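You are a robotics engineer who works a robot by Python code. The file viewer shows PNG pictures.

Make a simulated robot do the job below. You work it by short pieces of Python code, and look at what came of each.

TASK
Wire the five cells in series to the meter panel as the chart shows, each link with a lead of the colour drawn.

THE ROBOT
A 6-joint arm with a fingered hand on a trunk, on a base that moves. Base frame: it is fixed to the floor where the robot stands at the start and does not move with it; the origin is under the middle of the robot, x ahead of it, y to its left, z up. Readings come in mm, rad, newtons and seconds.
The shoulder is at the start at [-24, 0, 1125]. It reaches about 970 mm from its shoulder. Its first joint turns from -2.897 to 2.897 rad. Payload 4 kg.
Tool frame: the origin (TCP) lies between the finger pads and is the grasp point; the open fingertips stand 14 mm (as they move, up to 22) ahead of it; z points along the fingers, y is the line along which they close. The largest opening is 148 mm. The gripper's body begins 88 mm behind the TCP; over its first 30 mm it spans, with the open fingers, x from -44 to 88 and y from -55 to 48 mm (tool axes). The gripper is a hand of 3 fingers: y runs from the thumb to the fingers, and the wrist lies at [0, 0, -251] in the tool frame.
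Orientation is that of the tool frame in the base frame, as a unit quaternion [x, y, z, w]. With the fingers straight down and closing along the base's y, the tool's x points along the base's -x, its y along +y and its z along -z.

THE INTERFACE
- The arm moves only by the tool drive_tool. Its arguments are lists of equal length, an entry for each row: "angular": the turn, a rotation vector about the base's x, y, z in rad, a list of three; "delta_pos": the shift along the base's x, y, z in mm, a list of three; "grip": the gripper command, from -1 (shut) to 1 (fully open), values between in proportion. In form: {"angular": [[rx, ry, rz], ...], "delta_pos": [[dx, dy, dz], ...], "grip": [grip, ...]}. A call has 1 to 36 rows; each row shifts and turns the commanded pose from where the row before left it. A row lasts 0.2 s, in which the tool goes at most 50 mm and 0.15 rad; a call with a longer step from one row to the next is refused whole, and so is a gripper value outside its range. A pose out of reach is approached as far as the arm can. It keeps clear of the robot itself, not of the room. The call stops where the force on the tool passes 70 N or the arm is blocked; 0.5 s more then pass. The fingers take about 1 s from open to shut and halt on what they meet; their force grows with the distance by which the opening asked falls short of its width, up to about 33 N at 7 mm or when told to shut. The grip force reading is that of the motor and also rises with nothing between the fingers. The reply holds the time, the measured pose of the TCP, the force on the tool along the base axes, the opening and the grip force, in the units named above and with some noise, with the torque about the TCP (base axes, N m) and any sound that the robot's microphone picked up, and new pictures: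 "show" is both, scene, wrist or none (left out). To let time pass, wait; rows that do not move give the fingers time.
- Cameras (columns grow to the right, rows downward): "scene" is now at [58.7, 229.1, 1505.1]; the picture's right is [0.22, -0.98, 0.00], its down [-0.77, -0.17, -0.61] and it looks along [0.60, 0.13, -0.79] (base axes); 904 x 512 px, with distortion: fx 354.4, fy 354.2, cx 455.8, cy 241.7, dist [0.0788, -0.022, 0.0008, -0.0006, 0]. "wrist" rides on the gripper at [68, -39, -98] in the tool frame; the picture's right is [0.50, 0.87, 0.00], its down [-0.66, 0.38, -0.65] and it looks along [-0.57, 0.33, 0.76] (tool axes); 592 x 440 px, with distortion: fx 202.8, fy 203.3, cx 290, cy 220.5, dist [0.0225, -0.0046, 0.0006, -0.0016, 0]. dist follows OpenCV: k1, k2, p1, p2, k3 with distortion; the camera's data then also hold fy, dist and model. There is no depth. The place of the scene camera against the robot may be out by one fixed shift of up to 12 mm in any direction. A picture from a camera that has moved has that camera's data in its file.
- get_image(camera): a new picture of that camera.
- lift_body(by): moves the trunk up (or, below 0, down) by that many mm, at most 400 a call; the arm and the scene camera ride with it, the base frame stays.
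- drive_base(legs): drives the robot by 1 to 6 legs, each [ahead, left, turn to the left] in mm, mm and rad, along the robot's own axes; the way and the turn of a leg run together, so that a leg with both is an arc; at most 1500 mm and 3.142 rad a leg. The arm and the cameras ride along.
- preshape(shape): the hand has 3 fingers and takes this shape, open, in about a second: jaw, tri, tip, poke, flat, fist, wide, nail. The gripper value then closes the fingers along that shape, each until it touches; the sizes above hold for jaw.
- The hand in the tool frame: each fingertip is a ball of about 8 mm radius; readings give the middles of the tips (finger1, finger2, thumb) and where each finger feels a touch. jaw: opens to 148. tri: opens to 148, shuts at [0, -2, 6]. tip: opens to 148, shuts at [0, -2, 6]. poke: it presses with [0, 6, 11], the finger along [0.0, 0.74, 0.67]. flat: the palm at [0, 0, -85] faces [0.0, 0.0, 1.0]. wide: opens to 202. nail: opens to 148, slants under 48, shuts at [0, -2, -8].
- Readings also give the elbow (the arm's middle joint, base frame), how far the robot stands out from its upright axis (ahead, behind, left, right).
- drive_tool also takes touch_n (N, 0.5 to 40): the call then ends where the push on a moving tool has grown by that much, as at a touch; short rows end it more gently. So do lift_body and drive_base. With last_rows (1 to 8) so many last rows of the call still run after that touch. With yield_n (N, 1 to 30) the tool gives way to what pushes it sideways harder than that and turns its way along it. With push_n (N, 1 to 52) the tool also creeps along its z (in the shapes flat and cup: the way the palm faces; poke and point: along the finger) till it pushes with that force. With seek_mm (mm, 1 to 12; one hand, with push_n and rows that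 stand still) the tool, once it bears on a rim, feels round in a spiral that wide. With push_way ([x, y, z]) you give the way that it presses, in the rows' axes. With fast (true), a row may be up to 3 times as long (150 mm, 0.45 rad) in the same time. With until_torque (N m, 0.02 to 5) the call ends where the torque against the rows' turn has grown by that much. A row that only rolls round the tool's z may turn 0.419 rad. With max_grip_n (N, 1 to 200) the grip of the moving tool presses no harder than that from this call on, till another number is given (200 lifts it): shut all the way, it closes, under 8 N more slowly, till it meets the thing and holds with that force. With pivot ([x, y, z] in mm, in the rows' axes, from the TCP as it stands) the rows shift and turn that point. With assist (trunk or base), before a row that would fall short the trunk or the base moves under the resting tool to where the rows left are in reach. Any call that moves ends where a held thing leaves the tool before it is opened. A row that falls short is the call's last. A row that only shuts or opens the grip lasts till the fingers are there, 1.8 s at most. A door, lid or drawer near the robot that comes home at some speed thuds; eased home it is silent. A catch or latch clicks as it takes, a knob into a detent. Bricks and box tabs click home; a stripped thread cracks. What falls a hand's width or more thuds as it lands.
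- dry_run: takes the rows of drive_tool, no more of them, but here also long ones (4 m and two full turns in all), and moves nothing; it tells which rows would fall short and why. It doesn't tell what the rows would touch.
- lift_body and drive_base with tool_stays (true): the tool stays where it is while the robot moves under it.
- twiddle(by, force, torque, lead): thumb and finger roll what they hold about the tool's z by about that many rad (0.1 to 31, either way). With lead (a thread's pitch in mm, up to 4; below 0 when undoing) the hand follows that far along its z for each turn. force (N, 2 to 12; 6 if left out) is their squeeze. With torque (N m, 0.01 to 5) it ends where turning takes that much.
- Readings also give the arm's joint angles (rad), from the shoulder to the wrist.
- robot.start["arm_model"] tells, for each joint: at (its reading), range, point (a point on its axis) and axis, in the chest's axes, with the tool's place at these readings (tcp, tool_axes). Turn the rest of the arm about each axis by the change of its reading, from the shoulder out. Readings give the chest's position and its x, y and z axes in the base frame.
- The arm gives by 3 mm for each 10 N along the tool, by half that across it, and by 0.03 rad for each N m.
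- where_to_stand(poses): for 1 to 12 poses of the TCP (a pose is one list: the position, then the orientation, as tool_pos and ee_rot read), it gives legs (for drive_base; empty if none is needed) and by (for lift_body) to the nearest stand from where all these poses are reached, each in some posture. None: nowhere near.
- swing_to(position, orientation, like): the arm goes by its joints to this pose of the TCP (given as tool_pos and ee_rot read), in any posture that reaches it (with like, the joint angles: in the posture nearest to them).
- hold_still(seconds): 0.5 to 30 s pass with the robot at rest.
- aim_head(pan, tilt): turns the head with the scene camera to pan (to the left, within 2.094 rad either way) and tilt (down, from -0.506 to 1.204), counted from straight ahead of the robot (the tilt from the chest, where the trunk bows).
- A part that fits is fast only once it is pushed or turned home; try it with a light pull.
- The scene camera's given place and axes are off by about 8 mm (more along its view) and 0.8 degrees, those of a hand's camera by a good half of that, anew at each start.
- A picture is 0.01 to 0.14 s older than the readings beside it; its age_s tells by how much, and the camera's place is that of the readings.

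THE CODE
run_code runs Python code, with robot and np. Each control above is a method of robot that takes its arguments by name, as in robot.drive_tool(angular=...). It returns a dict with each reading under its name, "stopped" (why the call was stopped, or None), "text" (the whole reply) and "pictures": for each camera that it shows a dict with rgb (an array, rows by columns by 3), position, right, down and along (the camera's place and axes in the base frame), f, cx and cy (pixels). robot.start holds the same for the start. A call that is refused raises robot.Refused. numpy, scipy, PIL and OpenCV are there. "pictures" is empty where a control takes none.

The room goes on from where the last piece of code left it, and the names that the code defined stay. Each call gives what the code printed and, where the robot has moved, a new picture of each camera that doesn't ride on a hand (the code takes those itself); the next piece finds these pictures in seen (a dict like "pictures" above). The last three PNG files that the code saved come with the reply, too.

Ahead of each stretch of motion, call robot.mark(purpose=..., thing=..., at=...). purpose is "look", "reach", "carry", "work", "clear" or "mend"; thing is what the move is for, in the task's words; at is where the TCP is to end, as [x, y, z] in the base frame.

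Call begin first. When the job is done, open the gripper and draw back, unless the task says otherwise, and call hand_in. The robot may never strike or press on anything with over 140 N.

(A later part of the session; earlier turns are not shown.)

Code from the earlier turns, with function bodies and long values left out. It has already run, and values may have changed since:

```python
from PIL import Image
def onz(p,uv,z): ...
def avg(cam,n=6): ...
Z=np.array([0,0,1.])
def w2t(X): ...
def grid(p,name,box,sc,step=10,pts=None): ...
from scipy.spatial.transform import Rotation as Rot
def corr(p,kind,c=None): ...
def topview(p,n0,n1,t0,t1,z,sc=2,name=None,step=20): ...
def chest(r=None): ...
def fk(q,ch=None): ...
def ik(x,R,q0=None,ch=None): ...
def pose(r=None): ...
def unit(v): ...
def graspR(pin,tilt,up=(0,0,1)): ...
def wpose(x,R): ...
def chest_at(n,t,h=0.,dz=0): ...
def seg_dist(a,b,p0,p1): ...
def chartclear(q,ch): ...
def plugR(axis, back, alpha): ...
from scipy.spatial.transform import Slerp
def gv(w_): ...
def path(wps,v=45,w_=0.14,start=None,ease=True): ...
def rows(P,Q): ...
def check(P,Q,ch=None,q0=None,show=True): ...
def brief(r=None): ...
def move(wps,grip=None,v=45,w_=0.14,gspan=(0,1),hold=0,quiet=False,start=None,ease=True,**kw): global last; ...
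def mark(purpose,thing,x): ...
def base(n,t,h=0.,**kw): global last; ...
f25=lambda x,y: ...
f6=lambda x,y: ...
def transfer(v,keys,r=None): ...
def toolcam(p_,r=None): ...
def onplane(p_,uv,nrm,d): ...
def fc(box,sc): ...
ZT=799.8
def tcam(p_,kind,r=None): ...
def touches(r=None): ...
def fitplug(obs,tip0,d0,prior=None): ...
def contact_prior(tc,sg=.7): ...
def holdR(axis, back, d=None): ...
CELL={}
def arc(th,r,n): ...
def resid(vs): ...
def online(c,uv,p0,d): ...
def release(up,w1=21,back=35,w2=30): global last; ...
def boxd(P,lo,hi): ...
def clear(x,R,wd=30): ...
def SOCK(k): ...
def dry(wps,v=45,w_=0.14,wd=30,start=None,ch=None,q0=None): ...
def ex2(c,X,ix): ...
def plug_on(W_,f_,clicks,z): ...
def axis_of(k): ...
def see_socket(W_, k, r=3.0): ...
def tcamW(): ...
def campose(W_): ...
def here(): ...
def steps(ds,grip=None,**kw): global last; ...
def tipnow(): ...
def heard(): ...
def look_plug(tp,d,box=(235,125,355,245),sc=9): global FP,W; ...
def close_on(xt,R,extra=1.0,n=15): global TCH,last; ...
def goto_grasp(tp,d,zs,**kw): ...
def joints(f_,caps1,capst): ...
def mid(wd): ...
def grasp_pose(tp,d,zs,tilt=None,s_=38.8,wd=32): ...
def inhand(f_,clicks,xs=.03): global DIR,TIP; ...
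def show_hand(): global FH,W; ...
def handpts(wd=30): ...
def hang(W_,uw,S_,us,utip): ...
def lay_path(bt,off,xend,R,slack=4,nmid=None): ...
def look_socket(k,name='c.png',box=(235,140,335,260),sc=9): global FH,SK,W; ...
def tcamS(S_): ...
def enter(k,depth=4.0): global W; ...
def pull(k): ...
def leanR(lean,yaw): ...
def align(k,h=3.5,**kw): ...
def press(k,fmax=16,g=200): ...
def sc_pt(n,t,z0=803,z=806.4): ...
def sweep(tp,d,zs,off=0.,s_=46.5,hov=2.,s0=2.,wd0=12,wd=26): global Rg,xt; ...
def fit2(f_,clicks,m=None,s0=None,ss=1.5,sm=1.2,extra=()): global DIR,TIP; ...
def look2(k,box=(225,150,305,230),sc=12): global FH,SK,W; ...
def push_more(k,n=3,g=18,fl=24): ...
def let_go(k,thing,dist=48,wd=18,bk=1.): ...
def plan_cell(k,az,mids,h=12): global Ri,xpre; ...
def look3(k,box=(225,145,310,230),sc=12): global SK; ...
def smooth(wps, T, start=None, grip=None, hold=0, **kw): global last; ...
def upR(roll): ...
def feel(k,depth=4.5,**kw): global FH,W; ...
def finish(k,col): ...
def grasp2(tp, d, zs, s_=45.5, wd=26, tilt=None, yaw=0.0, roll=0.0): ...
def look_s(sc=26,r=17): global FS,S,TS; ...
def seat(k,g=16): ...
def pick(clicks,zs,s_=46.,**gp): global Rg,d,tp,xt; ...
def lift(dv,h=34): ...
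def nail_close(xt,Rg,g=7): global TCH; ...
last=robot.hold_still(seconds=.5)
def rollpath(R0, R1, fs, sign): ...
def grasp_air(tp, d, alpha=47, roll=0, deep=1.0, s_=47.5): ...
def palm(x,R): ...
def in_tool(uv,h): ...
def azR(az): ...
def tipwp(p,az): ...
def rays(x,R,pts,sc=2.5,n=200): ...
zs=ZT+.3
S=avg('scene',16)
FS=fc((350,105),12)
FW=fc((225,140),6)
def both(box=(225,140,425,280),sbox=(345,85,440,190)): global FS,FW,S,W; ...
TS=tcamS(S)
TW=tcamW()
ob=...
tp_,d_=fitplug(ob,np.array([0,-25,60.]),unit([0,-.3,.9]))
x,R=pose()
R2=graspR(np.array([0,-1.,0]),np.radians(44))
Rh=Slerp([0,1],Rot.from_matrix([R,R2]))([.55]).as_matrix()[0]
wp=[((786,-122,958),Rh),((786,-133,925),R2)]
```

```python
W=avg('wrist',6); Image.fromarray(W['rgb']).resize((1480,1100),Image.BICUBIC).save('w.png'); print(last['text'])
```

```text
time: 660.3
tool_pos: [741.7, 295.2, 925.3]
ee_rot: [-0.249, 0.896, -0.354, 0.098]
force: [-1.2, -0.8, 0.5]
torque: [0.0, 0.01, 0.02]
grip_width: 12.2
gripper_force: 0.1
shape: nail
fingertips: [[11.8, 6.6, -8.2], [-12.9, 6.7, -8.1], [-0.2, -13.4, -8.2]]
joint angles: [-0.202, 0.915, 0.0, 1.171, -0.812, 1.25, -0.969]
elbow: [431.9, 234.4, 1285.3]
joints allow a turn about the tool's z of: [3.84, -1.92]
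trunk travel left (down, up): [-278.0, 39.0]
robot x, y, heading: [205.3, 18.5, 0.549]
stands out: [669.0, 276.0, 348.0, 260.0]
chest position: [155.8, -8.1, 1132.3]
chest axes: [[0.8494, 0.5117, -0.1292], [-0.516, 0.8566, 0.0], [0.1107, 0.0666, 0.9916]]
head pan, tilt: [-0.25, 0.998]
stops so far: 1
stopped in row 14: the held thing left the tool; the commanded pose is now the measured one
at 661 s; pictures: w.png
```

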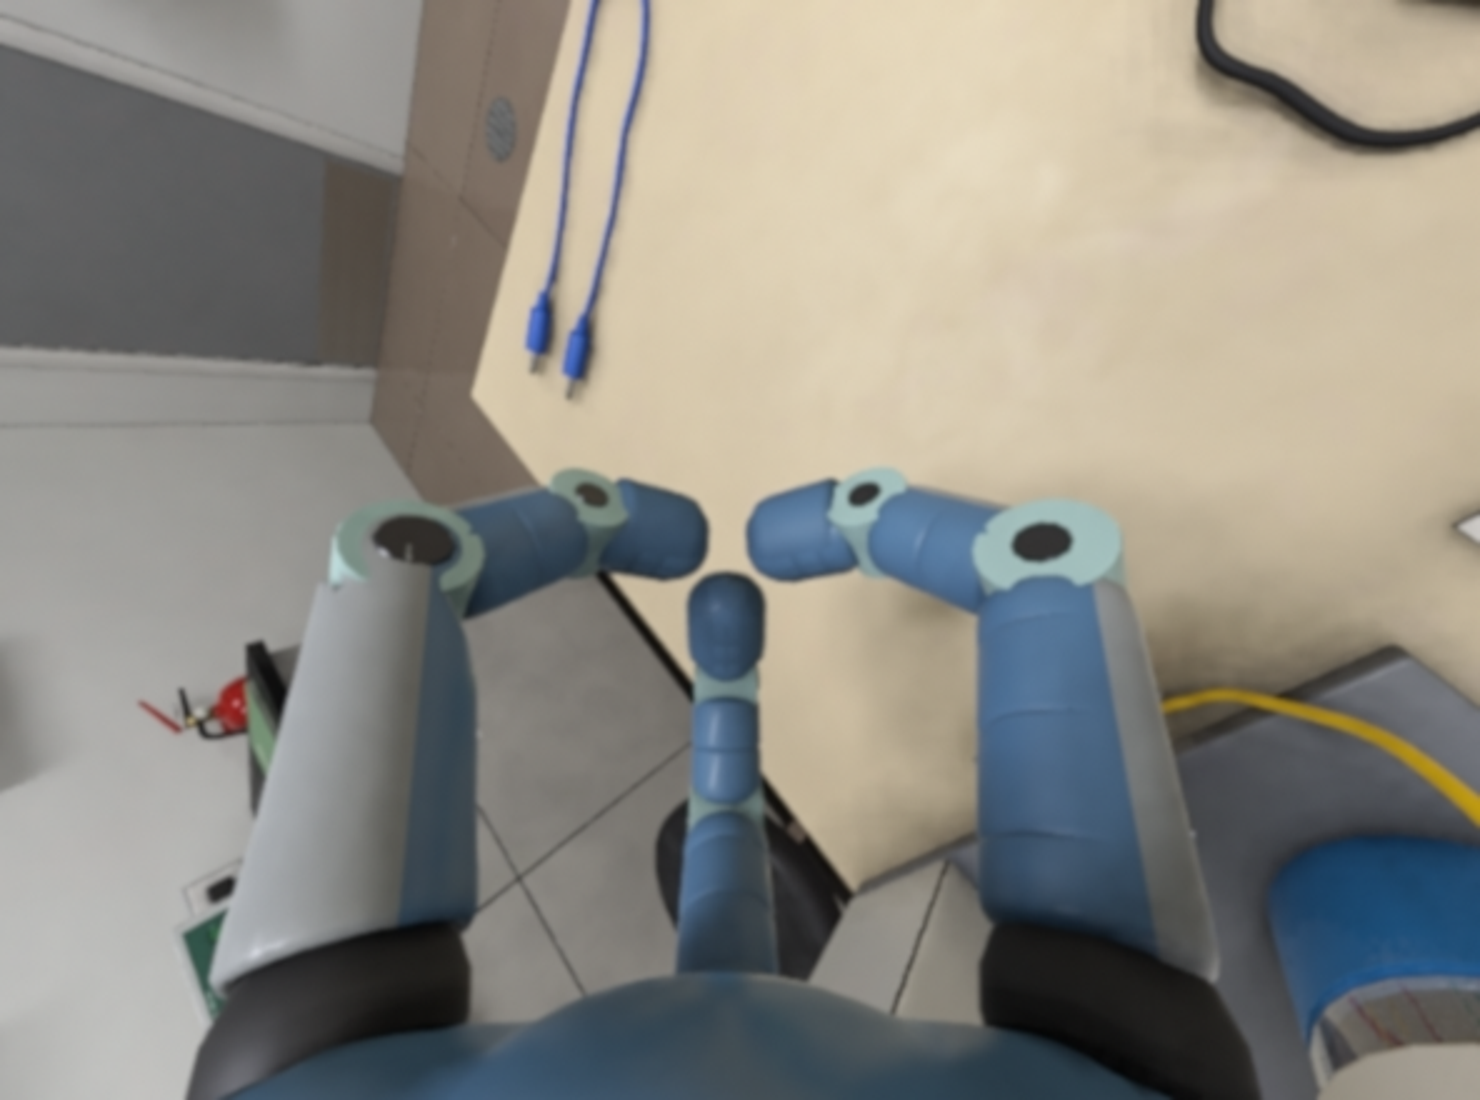

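```python
c=corr(W,'w'); print(w2t(onz(c,(1165/2.5,707/2.5),812)),w2t(onz(c,(1070/2.5,730/2.5),806)))
x,R=pose(); R2=graspR(np.array([0,-1.,0]),np.radians(18)); wp=[((790,-62,885),R2)]
mark('mend','yellow plug for cell 4 +',(800,-50,812))
o=dry(wp,v=20,w_=.1,wd=26)
move(wp,grip=gv(26),v=20,w_=.1,hold=2)
W=avg('wrist',6); Image.fromarray(W['rgb']).resize((1480,1100),Image.BICUBIC).save('w.png')
```

```text
[776.55 -12.53 812.  ] [808.32 -17.43 806.  ]
rows 6 ikerr 0.0 maxdq 0.09 chart fore/hand 114 125 q min [-0.2, 0.88, 1.17, -0.81, 1.03, -1.19] max [-0.17, 0.91, 1.19, -0.39, 1.25, -0.97] end [-0.17, 0.88, 1.19, -0.39, 1.03, -1.19]
{'panel': (43, 7, 6), 'chart': (70, 15, 2), 'table': (82, 0, 6), 'lids': (52, 2, 6), 'plugs': (76, 20, 0)}
every row is in reach
t=662.2 x [790.05 -61.22 882.7 ] z [-0.004, -0.308, -0.951] y [0.001, 0.951, -0.308] F [-0.56  0.81  0.6 ] w 24.8 gf 0.1 tips [[18.8, 10.8, -7.4], [-18.6, 10.9, -7.3], [0.1, -21.3, -7.3]] stop None
  | mean force: [-0.55, 0.06, 0.02]
  | joints allow a turn about the tool's z of: [4.189, -1.745]
  | stops so far: 1
at 662 s; pictures: scene, w.png
```

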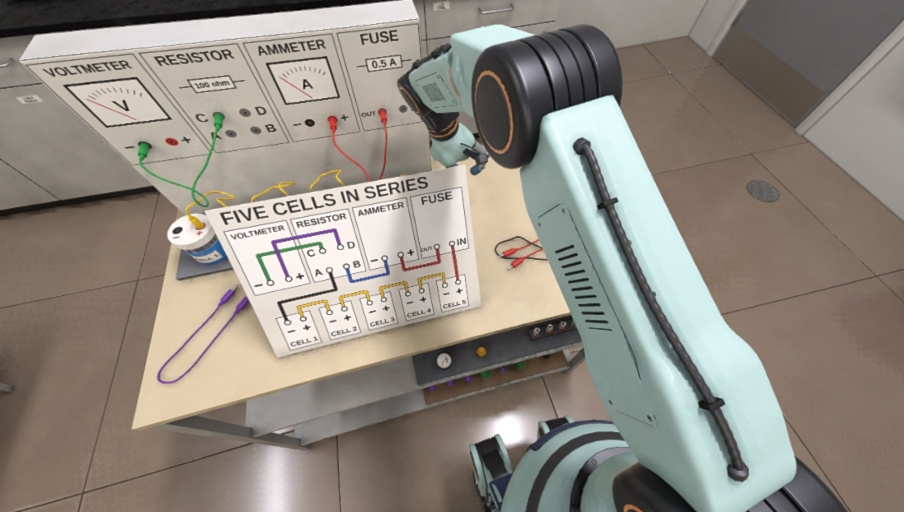

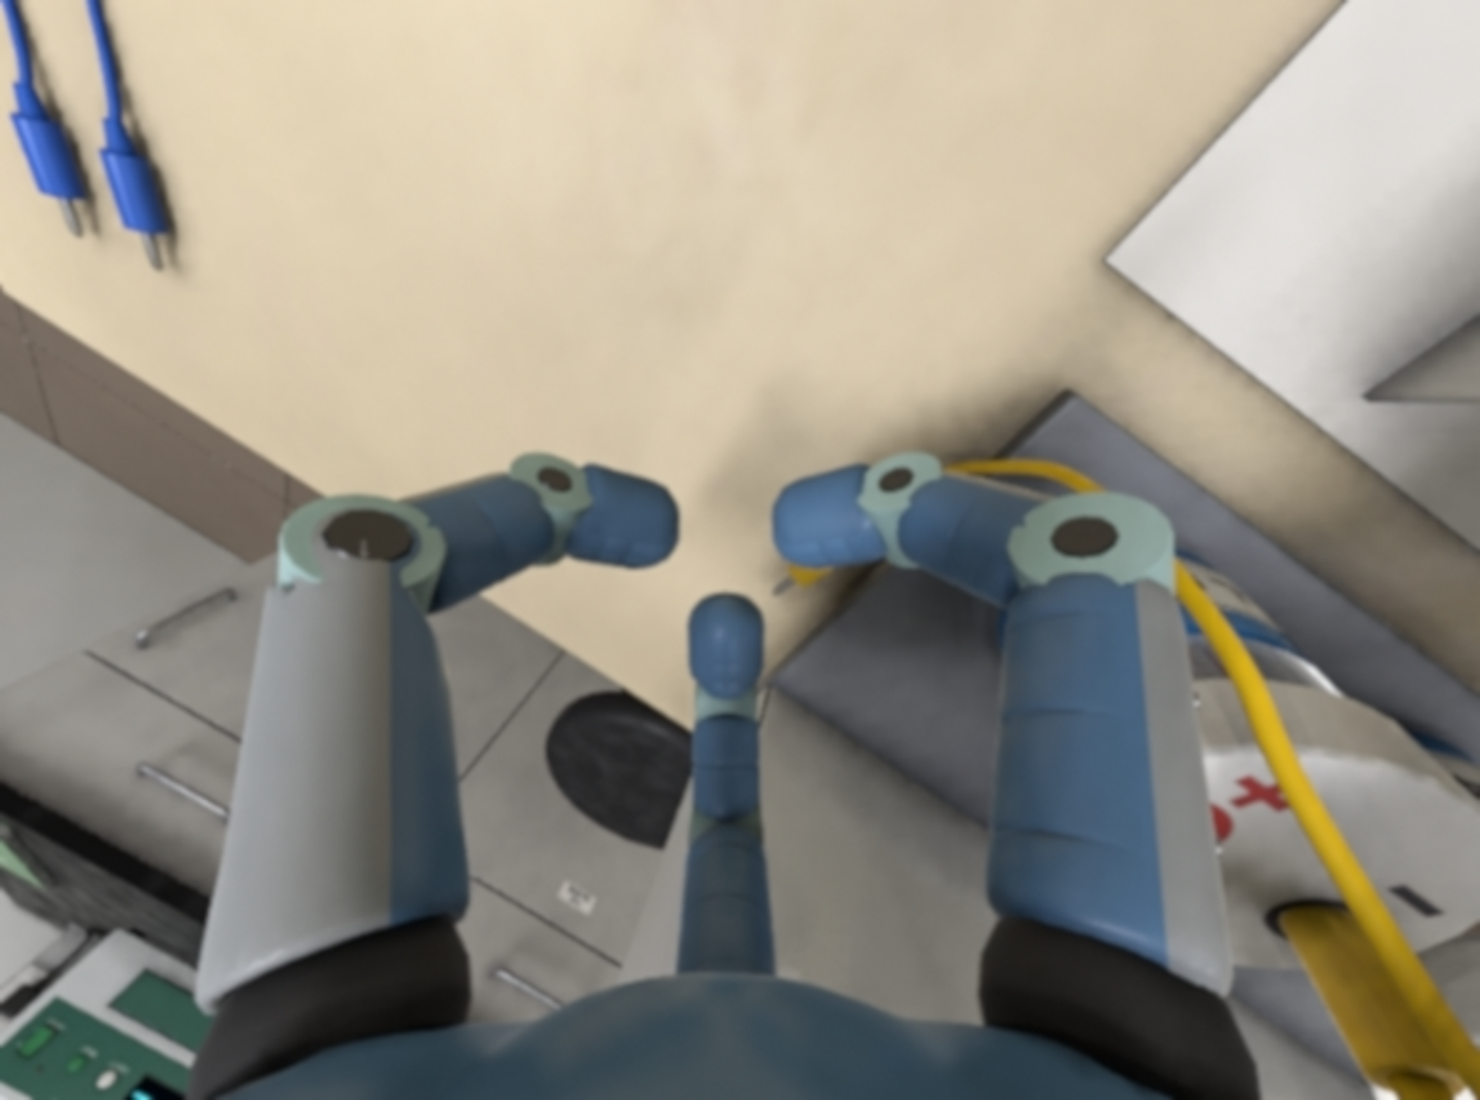

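```python
W=avg('wrist',10); c=corr(W,'w'); topview(c,700,900,-100,40,ZT+6.4,5,'c.png')
for nm,uv,zz in (('tip',(775,592),806.2),('front',(802,577),806.2),('cord',(950,470),808),('cord',(1030,468),820),('tray top',(1072,393),808),('tray top',(1072,393),812),('tray2',(770,683),808),('tray2',(770,683),812),('foot',(1103,260),803),('gusset',(1365,397),803)):
    print(nm,w2t(onz(c,(uv[0]/2.5,uv[1]/2.5),zz)))
grid(W,'w.png',(295,145,445,285),8,10)
```

```text
tip [847.43 -23.48 806.2 ]
front [833.17 -19.11 806.2 ]
cord [762.61  -6.82 808.  ]
cord [745.73   6.61 820.  ]
tray top [724.26   3.12 808.  ]
tray top [724.2    1.54 812.  ]
tray2 [892.71   4.58 808.  ]
tray2 [888.88   2.96 812.  ]
foot [695.97 -16.54 803.  ]
gusset [685.6   63.09 803.  ]
at 662 s; pictures: c.png, w.png
```

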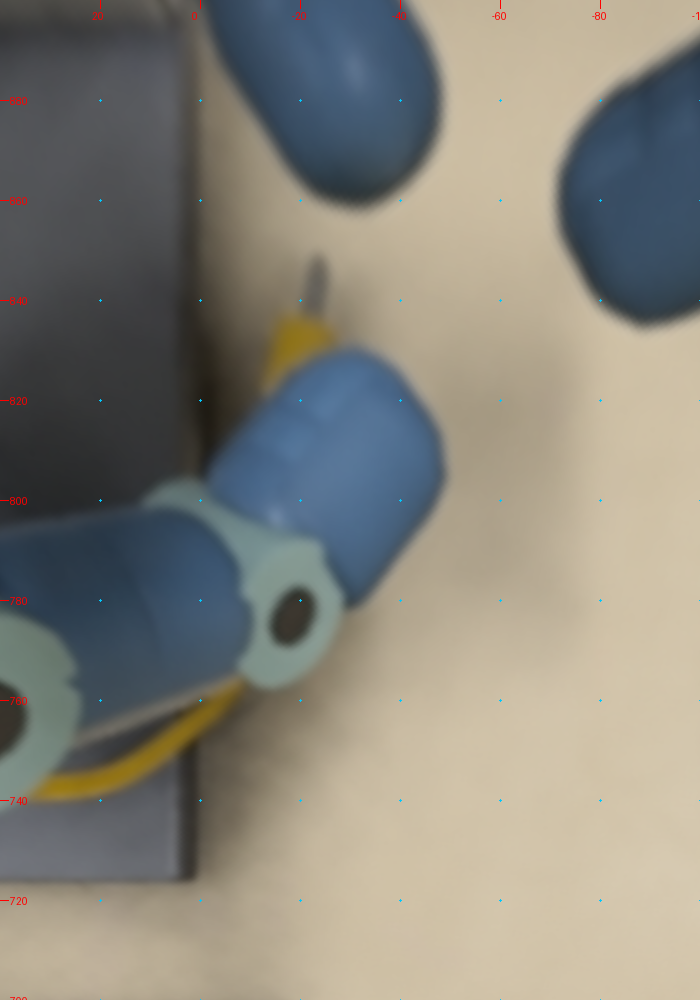

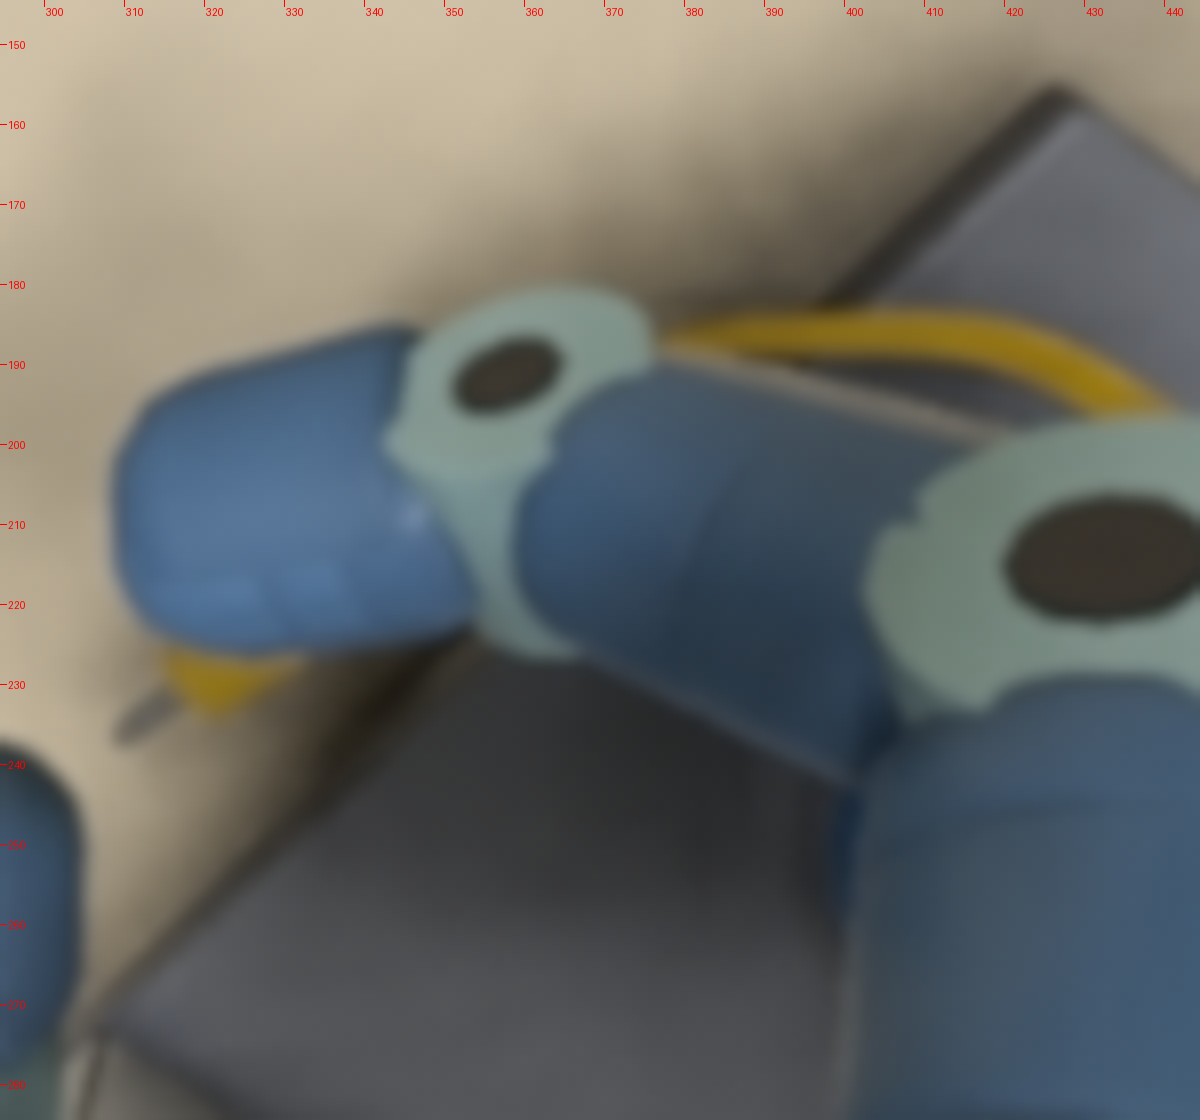

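```python
def flatR(azy,lean=0.):
    # upright hand, its y (the gap between the two fingers) towards azy, leaning that way by lean degrees
    a=np.radians(azy); return graspR(-np.array([np.cos(a),np.sin(a),0]),np.radians(lean))
bm=np.array([819.7,-18.6,806.2]); R2=flatR(80,-6)
for wd_ in (24,):
    xb=bm+4.3*R2[:,1]*[1,1,0]; xb[2]=808; print(xb,clear(xb,R2,wd_),palm(xb,R2)); print(np.round(xb+handpts(wd_)[[0,1,2,5,6,7,10,11],:3]@R2.T))
xh=xb+[0,-2,20]; o=dry([(xh,R2)],v=16,w_=.1,wd=24)
move([(xh,R2)],grip=gv(24),v=16,w_=.1,hold=2)
tp=np.array([848,-23.5,806.2]); d=unit([.985,-.17,0]); look_plug(tp,d,(235,150,375,270),8)
```

```text
[820.44 -14.39 808.  ] {'panel': (5, 7), 'chart': (113, 20), 'table': (7, 10), 'lids': (4, 2), 'plugs': (67, 4)} 20
[[805.  -3. 818.]
 [789.  10. 827.]
 [775.  18. 855.]
 [839.  -9. 818.]
 [858.  -3. 827.]
 [874.   1. 855.]
 [817. -35. 815.]
 [813. -55. 820.]]
rows 7 ikerr 0.0 maxdq 0.09 chart fore/hand 108 128 q min [-0.17, 0.89, 1.06, -0.39, 0.92, -1.4] max [-0.07, 1.01, 1.18, 0.12, 1.04, -1.19] end [-0.07, 1.01, 1.06, 0.12, 0.92, -1.4]
{'panel': (5, 7, 7), 'chart': (73, 15, 0), 'table': (27, 10, 7), 'lids': (6, 2, 7), 'plugs': (61, 2, 7)}
every row is in reach
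t=664.1 x [820.23 -16.6  829.1 ] z [0.02, 0.105, -0.994] y [0.168, 0.98, 0.107] F [-0.17  0.1  -0.2 ] w 24.4 gf 0.1 tips [[16.3, 9.7, -8.2], [-18.6, 10.2, -8.2], [0.1, -20.0, -8.1]] stop None
  | mean force: [0.36, 0.3, -0.48]
  | joints allow a turn about the tool's z of: [4.363, -1.571]
  | stops so far: 1
pred {'tip': [241.0, 577.0], 'front': [315.0, 465.0], 'back': [462.0, 240.0], 'rel': [527.0, 141.0]}
at 664 s; pictures: scene, c.png
```

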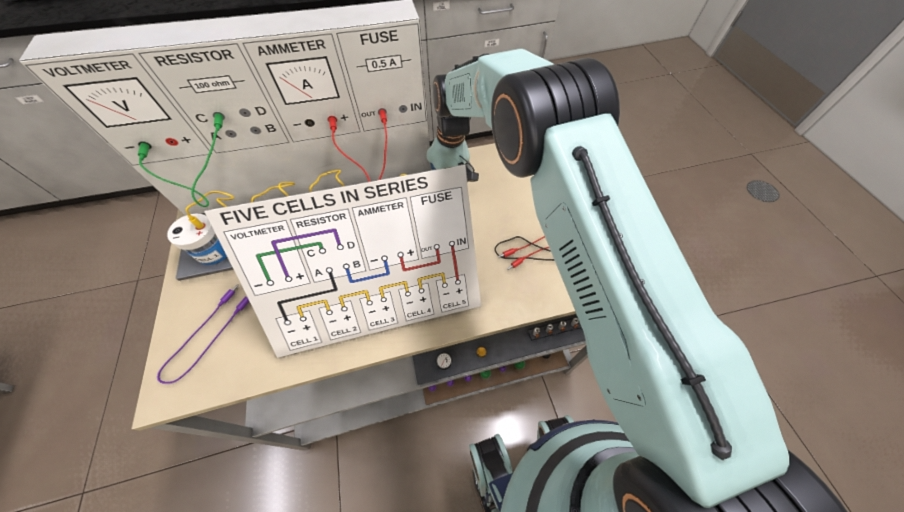

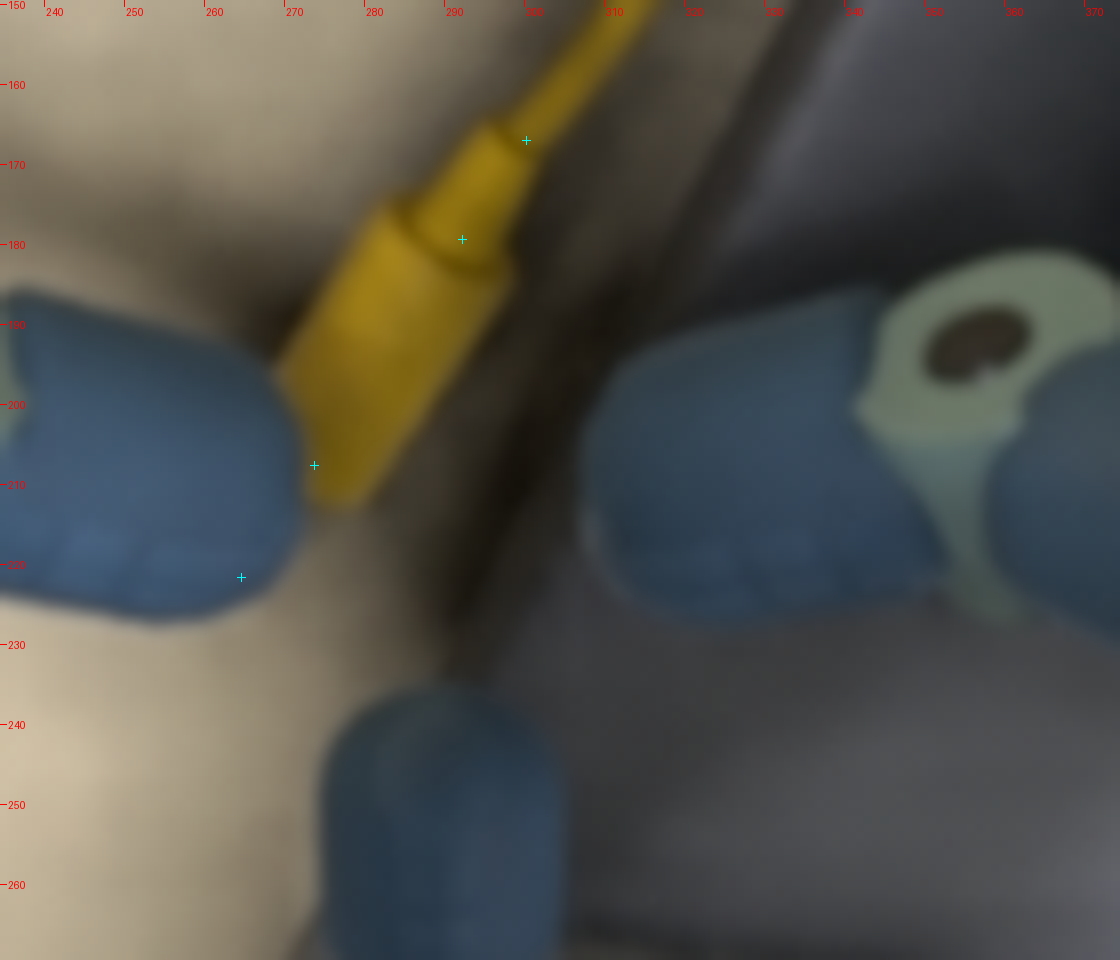

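```python
x,R=here(); e=np.array([819.8,-16.8,808.])-x
steps([e*.4,e*.35,e*.25,np.array([-.5,-3,-1.6]),np.array([-.5,-3,-1.6]),np.array([0,-1.5,-1.2]),np.array([0,-1,-1.2])],touch_n=3); brief()
steps([0*Z]*3,grip=[gv(17),gv(10),-1.],max_grip_n=4); brief()
W=avg('wrist',4); FP=fc((235,150),8); grid(W,'c.png',(235,150,375,270),8,10)
```

```text
t=666.1 x [820.3  -25.76 803.6 ] z [0.018, 0.106, -0.994] y [0.166, 0.98, 0.108] F [-0.51  0.31  1.  ] w 24.4 gf 0.0 tips [[16.3, 9.7, -8.2], [-18.6, 10.2, -8.2], [0.1, -20.0, -8.1]] stop None
  | touch: [[36.2, 22.7, -5.6], -, -]
  | joints allow a turn about the tool's z of: [4.363, -1.571]
  | stops so far: 1
t=667.3 x [820.44 -25.73 803.1 ] z [0.018, 0.106, -0.994] y [0.166, 0.98, 0.108] F [-0.32  0.43  0.  ] w 17.8 gf 3.1 tips [[13.3, 7.9, -8.8], [-12.7, 7.5, -9.3], [-0.5, -16.0, -8.8]] stop None
  | mean force: [-0.08, 0.2, 0.46]
  | touch: [[10.4, 0.8, -3.5], [-8.6, 2.9, -7.4], [1.5, -9.9, -5.4]]
  | joints allow a turn about the tool's z of: [4.363, -1.571]
  | stops so far: 1
at 667 s; pictures: scene, c.png
```

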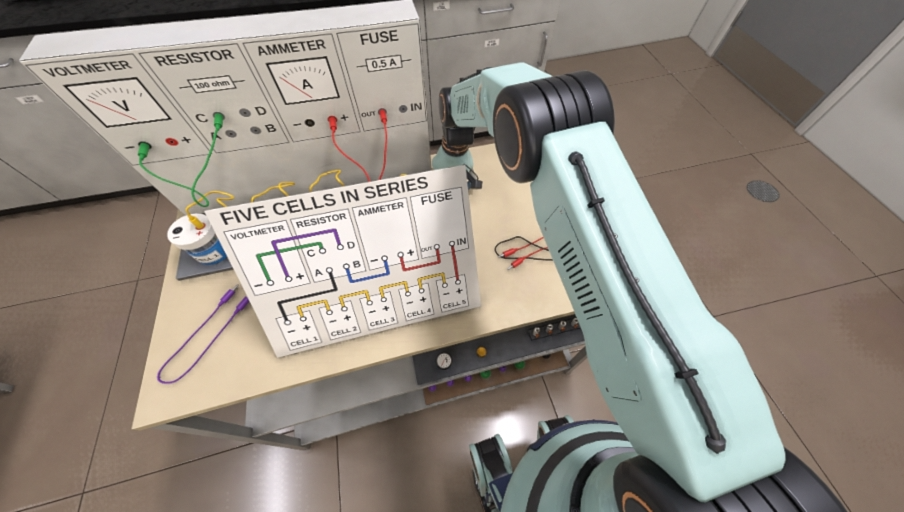

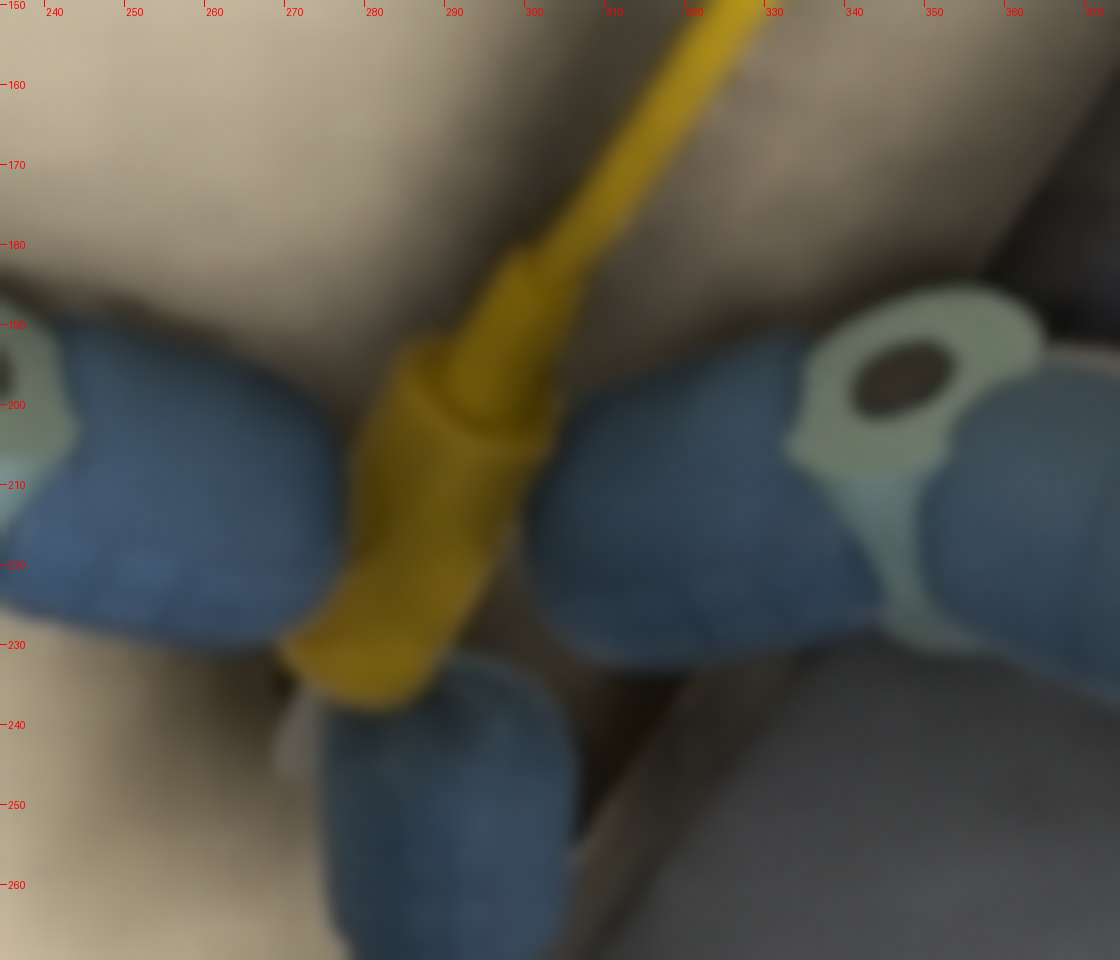

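```python
x,R=pose(); R2=flatR(16,0); Rh=Slerp([0,1],Rot.from_matrix([R,R2]))([.25]).as_matrix()[0]
wp=[(x+[0,-4,4],R),((818,-48,808),Rh),((817,-68,807),R2),((817,-68,803.5),R2)]
o=dry(wp,v=10,w_=.1,wd=18)
mark('mend','yellow plug for cell 4 +',wp[-1][0])
move(wp,v=10,w_=.1,hold=1)
steps([0*Z]*3,grip=[gv(24),gv(30),gv(30)]); brief()
W=avg('wrist',4); FP=fc((215,130),7); grid(W,'c.png',(215,130,375,290),7,10)
```

```text
rows 14 ikerr 0.0 maxdq 0.10 chart fore/hand 96 157 q min [-0.06, 1.03, 1.04, -0.01, 0.87, -1.43] max [-0.03, 1.06, 1.08, 0.13, 0.92, -0.25] end [-0.03, 1.05, 1.04, -0.01, 0.92, -0.25]
{'panel': (12, 7, 0), 'chart': (116, 20, 0), 'table': (2, 10, 0), 'lids': (17, 2, 0), 'plugs': (70, 15, 13)}
every row is in reach
t=670.5 x [816.44 -67.85 804.9 ] z [0.001, -0.002, -1.0] y [0.963, 0.271, 0.001] F [-0.57  0.23  1.3 ] w 14.5 gf 4.3 tips [[12.1, 6.7, -9.3], [-12.3, 6.9, -9.2], [-0.7, -15.5, -8.1]] stop None
  | touch: [[9.6, 0.0, -2.3], [-8.3, 1.9, -5.9], [3.6, -10.7, -3.7]]
  | joints allow a turn about the tool's z of: [3.142, -2.793]
  | stops so far: 1
t=672.1 x [816.3  -67.88 804.6 ] z [0.001, -0.002, -1.0] y [0.962, 0.274, 0.001] F [-0.41  0.48 -0.3 ] w 29.0 gf 0.0 tips [[20.0, 10.8, -8.4], [-19.4, 12.0, -8.0], [0.0, -22.5, -7.9]] stop None
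  | mean force: [0.09, 0.09, 0.26]
  | joints allow a turn about the tool's z of: [3.142, -2.793]
  | stops so far: 1
at 672 s; pictures: scene, c.png
```

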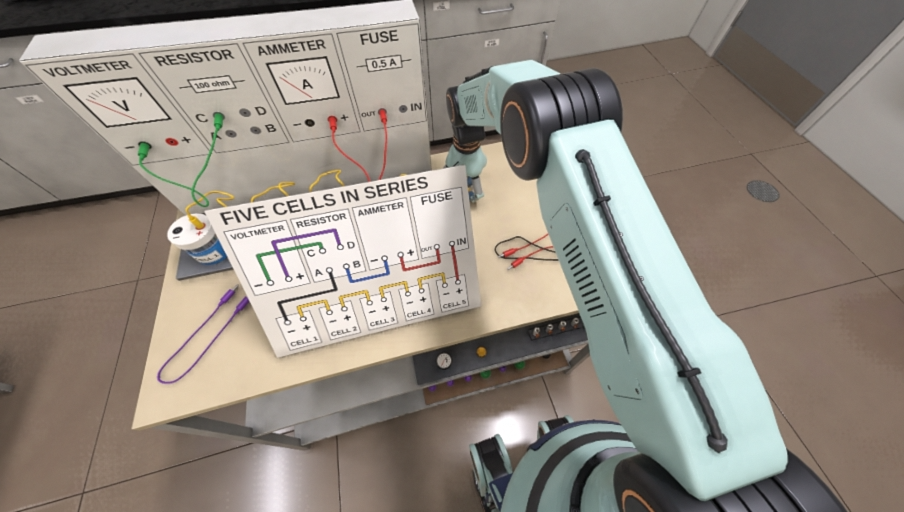

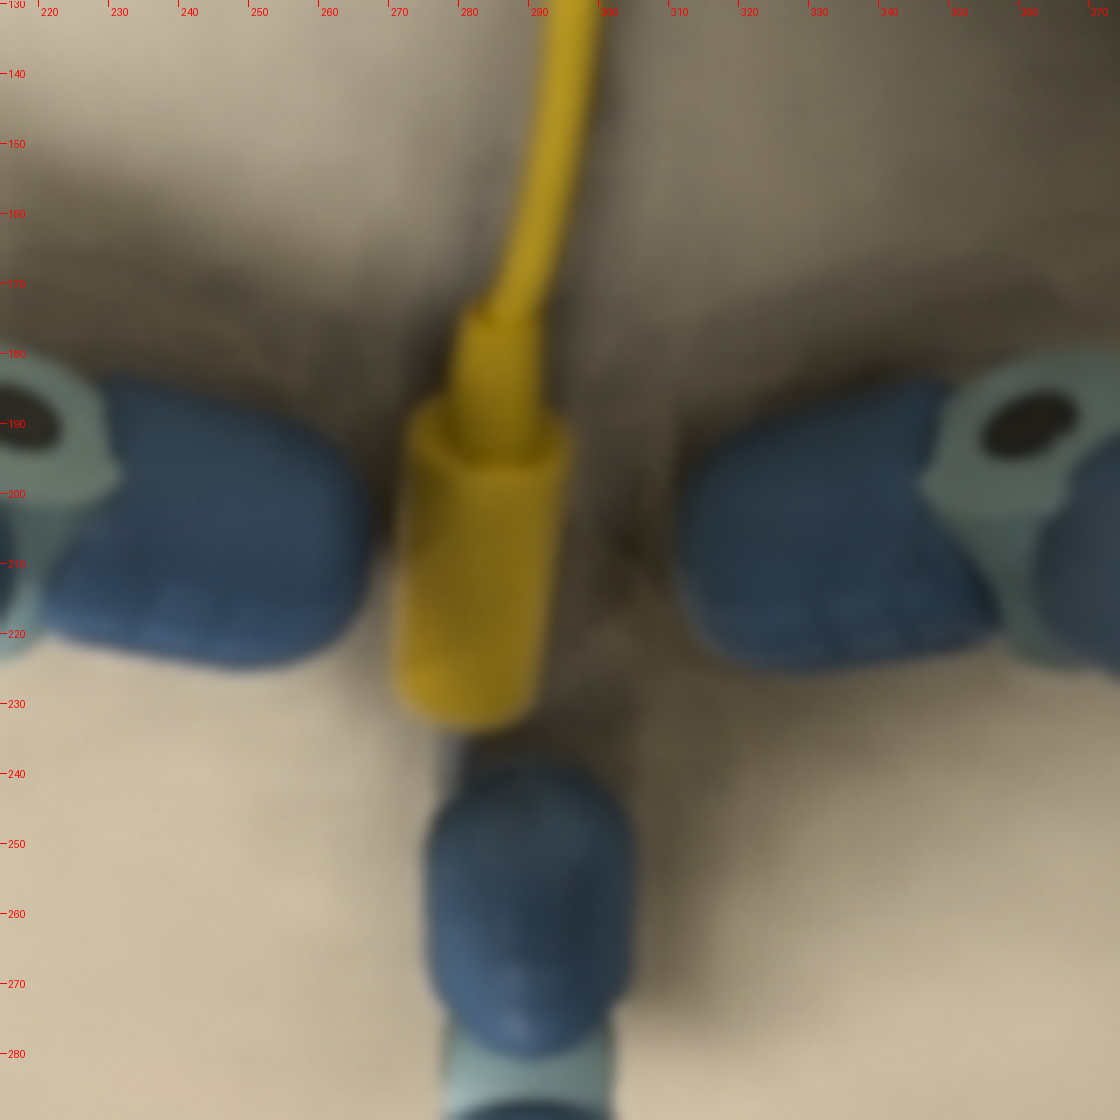

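```python
tp,d=plug_on(W,FP,{'front':(465,692),'back':(490,432),'rel':(502,315)},zs); print('relief',tp-46*d)
for ti,ya,ro in ((30,0,0),(28,0,0),(28,-10,0),(28,-10,-3),(27,-6,-3),(26,0,0)):
    xt,Rg=grasp2(tp,d,zs,s_=46,tilt=ti,yaw=ya,roll=ro); print(ti,ya,ro,xt,Rg[:,2],clear(xt,Rg,24),palm(xt,Rg))
```

```text
plug tip [827.6  -89.07 806.5 ] dir [ 0.64 -0.77  0.  ] scale 1.02
relief [798.05 -53.82 806.5 ]
30 0 0 [806.62 -64.04 806.49] [ 0.32 -0.38 -0.87] {'panel': (64, 7), 'chart': (31, 20), 'table': (1, 0), 'lids': (8, 9), 'plugs': (50, 19)} 6
28 0 0 [806.57 -63.98 806.02] [ 0.3  -0.36 -0.88] {'panel': (64, 7), 'chart': (34, 20), 'table': (1, 0), 'lids': (10, 9), 'plugs': (54, 19)} 9
28 -10 0 [804.67 -65.3  806.02] [ 0.23 -0.41 -0.88] {'panel': (54, 7), 'chart': (48, 20), 'table': (1, 0), 'lids': (12, 17), 'plugs': (46, 19)} 3
28 -10 -3 [804.56 -65.37 806.98] [ 0.19 -0.43 -0.88] {'panel': (53, 7), 'chart': (57, 20), 'table': (1, 5), 'lids': (10, 17), 'plugs': (41, 19)} 1
27 -6 -3 [805.31 -64.86 806.75] [ 0.22 -0.4  -0.89] {'panel': (57, 7), 'chart': (52, 20), 'table': (1, 5), 'lids': (12, 17), 'plugs': (46, 19)} 4
26 0 0 [806.5  -63.9  805.56] [ 0.28 -0.34 -0.9 ] {'panel': (63, 7), 'chart': (37, 20), 'table': (1, 0), 'lids': (12, 9), 'plugs': (59, 19)} 12
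at 672 s; pictures: none, as the robot has not moved
```

```python
xt,Rg=grasp2(tp,d,zs,s_=45.5,tilt=29.5,wd=26); x,R=pose(); Rh=rollpath(R,Rg,[.04,.5,.9],-1)
wp=[(x+[0,-2,22],Rh[0]),(x+[-2,-6,36],Rh[1]),(xt+[2,-4,26],Rh[2]),(xt+[0,0,10],Rg)]
o=dry(wp,v=16,w_=.14,wd=26)
move(wp,grip=gv(26),v=16,w_=.14,hold=2)
look_plug(tp,d,(225,125,345,245))
```

```text
roll -114 tilt 29
rows 17 ikerr 0.0 maxdq 0.09 chart fore/hand 37 69 q min [-0.2, 0.88, 1.05, -0.94, 0.6, -1.29] max [-0.03, 1.05, 1.46, -0.01, 0.92, -0.24] end [-0.2, 0.91, 1.46, -0.94, 0.6, -1.29]
{'panel': (38, 7, 12), 'chart': (28, 20, 16), 'table': (5, 0, 0), 'lids': (9, 9, 17), 'plugs': (56, 18, 17)}
every row is in reach
t=676.2 x [807.4  -64.25 815.5 ] z [0.319, -0.377, -0.869] y [-0.557, 0.668, -0.494] F [-0.79  0.24 -0.9 ] w 26.3 gf 0.0 tips [[17.7, 10.7, -7.9], [-17.6, 11.8, -7.3], [0.4, -20.7, -8.2]] stop None
  | mean force: [-0.04, -0.11, 0.18]
  | joints allow a turn about the tool's z of: [4.189, -1.745]
  | stops so far: 1
pred {'tip': [301.0, 510.0], 'front': [459.0, 646.0], 'back': [736.0, 883.0], 'rel': [843.0, 975.0]}
at 676 s; pictures: scene, c.png
```

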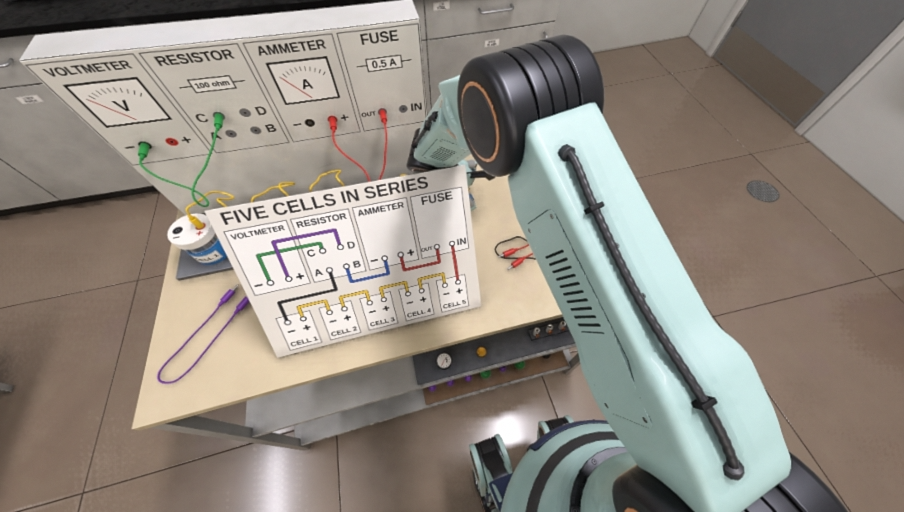

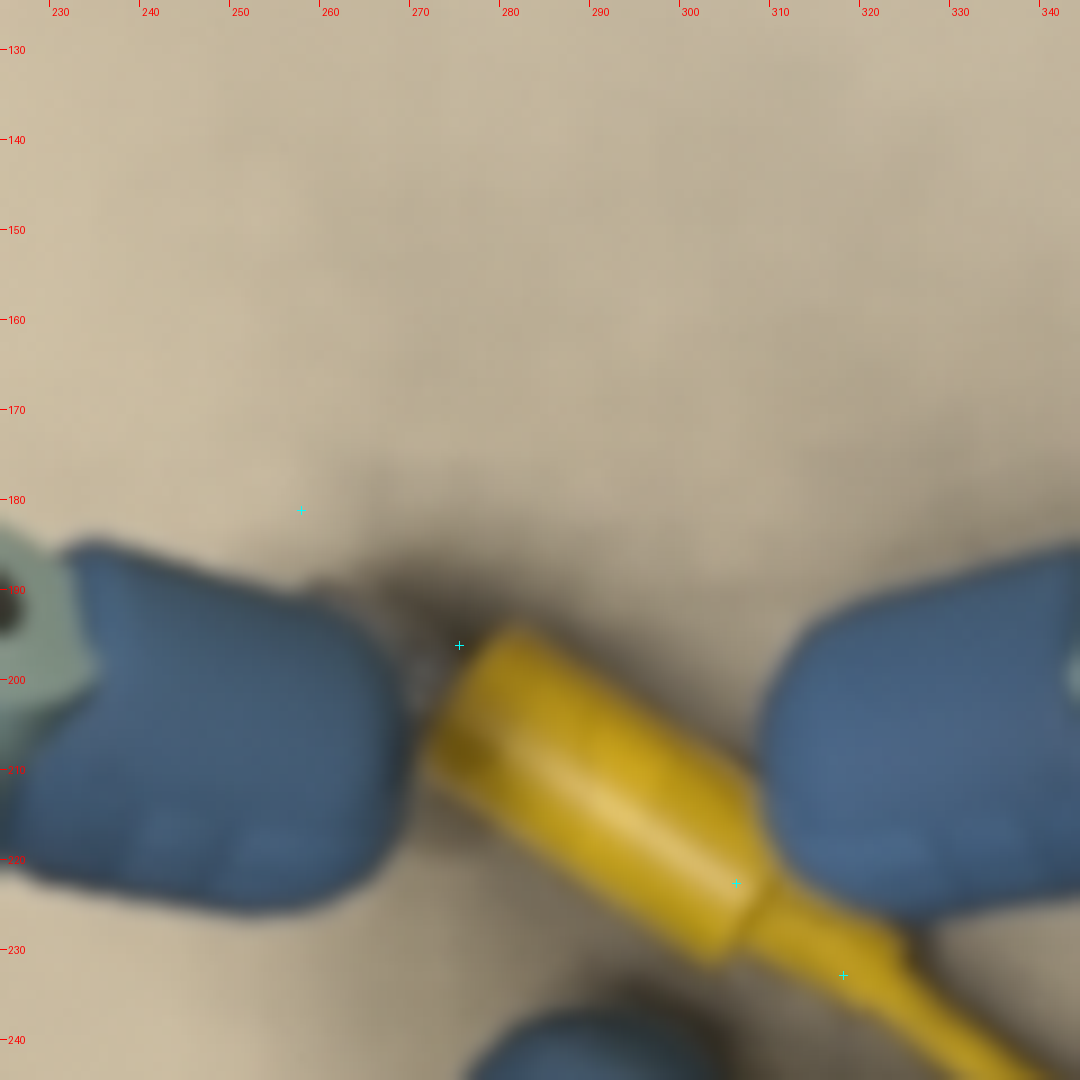

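```python
ck={'front':(468,697),'back':(757,895),'rel':(887,975)}
tp,d=plug_on(W,FP,ck,zs)
for ya in (0,-3,-6):
    xt,R2=grasp2(tp,d,zs,s_=46.5,tilt=29.5,yaw=ya); print(ya,xt,clear(xt,R2,26),palm(xt,R2),clear(xt+R2@[0,5.5,0],R2,10),palm(xt+R2@[0,5.5,0],R2))
```

```text
plug tip [829.93 -83.81 806.5 ] dir [ 0.74 -0.67  0.  ] scale 0.99
0 [805.26 -61.63 806.37] {'panel': (73, 6), 'chart': (20, 20), 'table': (1, 0), 'lids': (7, 9), 'plugs': (59, 9)} 12 {'panel': (80, 7), 'chart': (18, 20), 'table': (0, 0), 'lids': (3, 9), 'plugs': (57, 9)} 9
-3 [804.78 -62.14 806.37] {'panel': (72, 7), 'chart': (23, 20), 'table': (1, 0), 'lids': (6, 9), 'plugs': (57, 19)} 9 {'panel': (77, 7), 'chart': (22, 20), 'table': (0, 0), 'lids': (3, 9), 'plugs': (54, 19)} 6
-6 [804.27 -62.62 806.37] {'panel': (69, 7), 'chart': (27, 20), 'table': (1, 0), 'lids': (6, 9), 'plugs': (54, 19)} 7 {'panel': (74, 7), 'chart': (25, 20), 'table': (0, 0), 'lids': (2, 9), 'plugs': (51, 19)} 4
at 676 s; pictures: none, as the robot has not moved
```

```python
pick(ck,zs,s_=46.3,tilt=29,yaw=-1)
if all(touches()[:2]):
    mark('carry','yellow plug to cell 4 +',CELL['4+']+[0,0,55])
    lift((3,-3))
```

```text
plug tip [829.93 -83.81 806.5 ] dir [ 0.74 -0.67  0.  ] scale 0.99
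[-1.28  3.33 -8.93] turn 7.1
down [-0.78 -0.42  0.6 ] [ 0.91 -0.43  2.  ] [[18.9, 15.9, -1.6], [-19.0, 16.0, -0.7], None]
closed [[10.5, 6.0, -11.2], [-11.7, 5.9, -10.3], [0.5, -14.0, -11.2]] [[5.5, 2.9, -4.0], [-3.8, 6.0, -4.7], [-0.4, -7.9, -5.2]] 6.4 [-0.55 -0.13  7.  ]
t=681.6 x [806.3  -61.24 837.4 ] z [0.356, -0.33, -0.874] y [-0.638, 0.598, -0.486] F [-1.46  0.3  -0.1 ] w 9.9 gf 3.7 tips [[8.8, 5.1, -9.5], [-9.7, 4.8, -9.8], [1.0, -11.4, -10.2]] stop None
  | touch: [[3.8, 5.8, -4.5], [-2.7, 6.1, -5.2], [-0.7, -4.3, -2.0]]
  | joints allow a turn about the tool's z of: [4.363, -1.571]
  | stops so far: 1
at 682 s; pictures: scene, c.png
```

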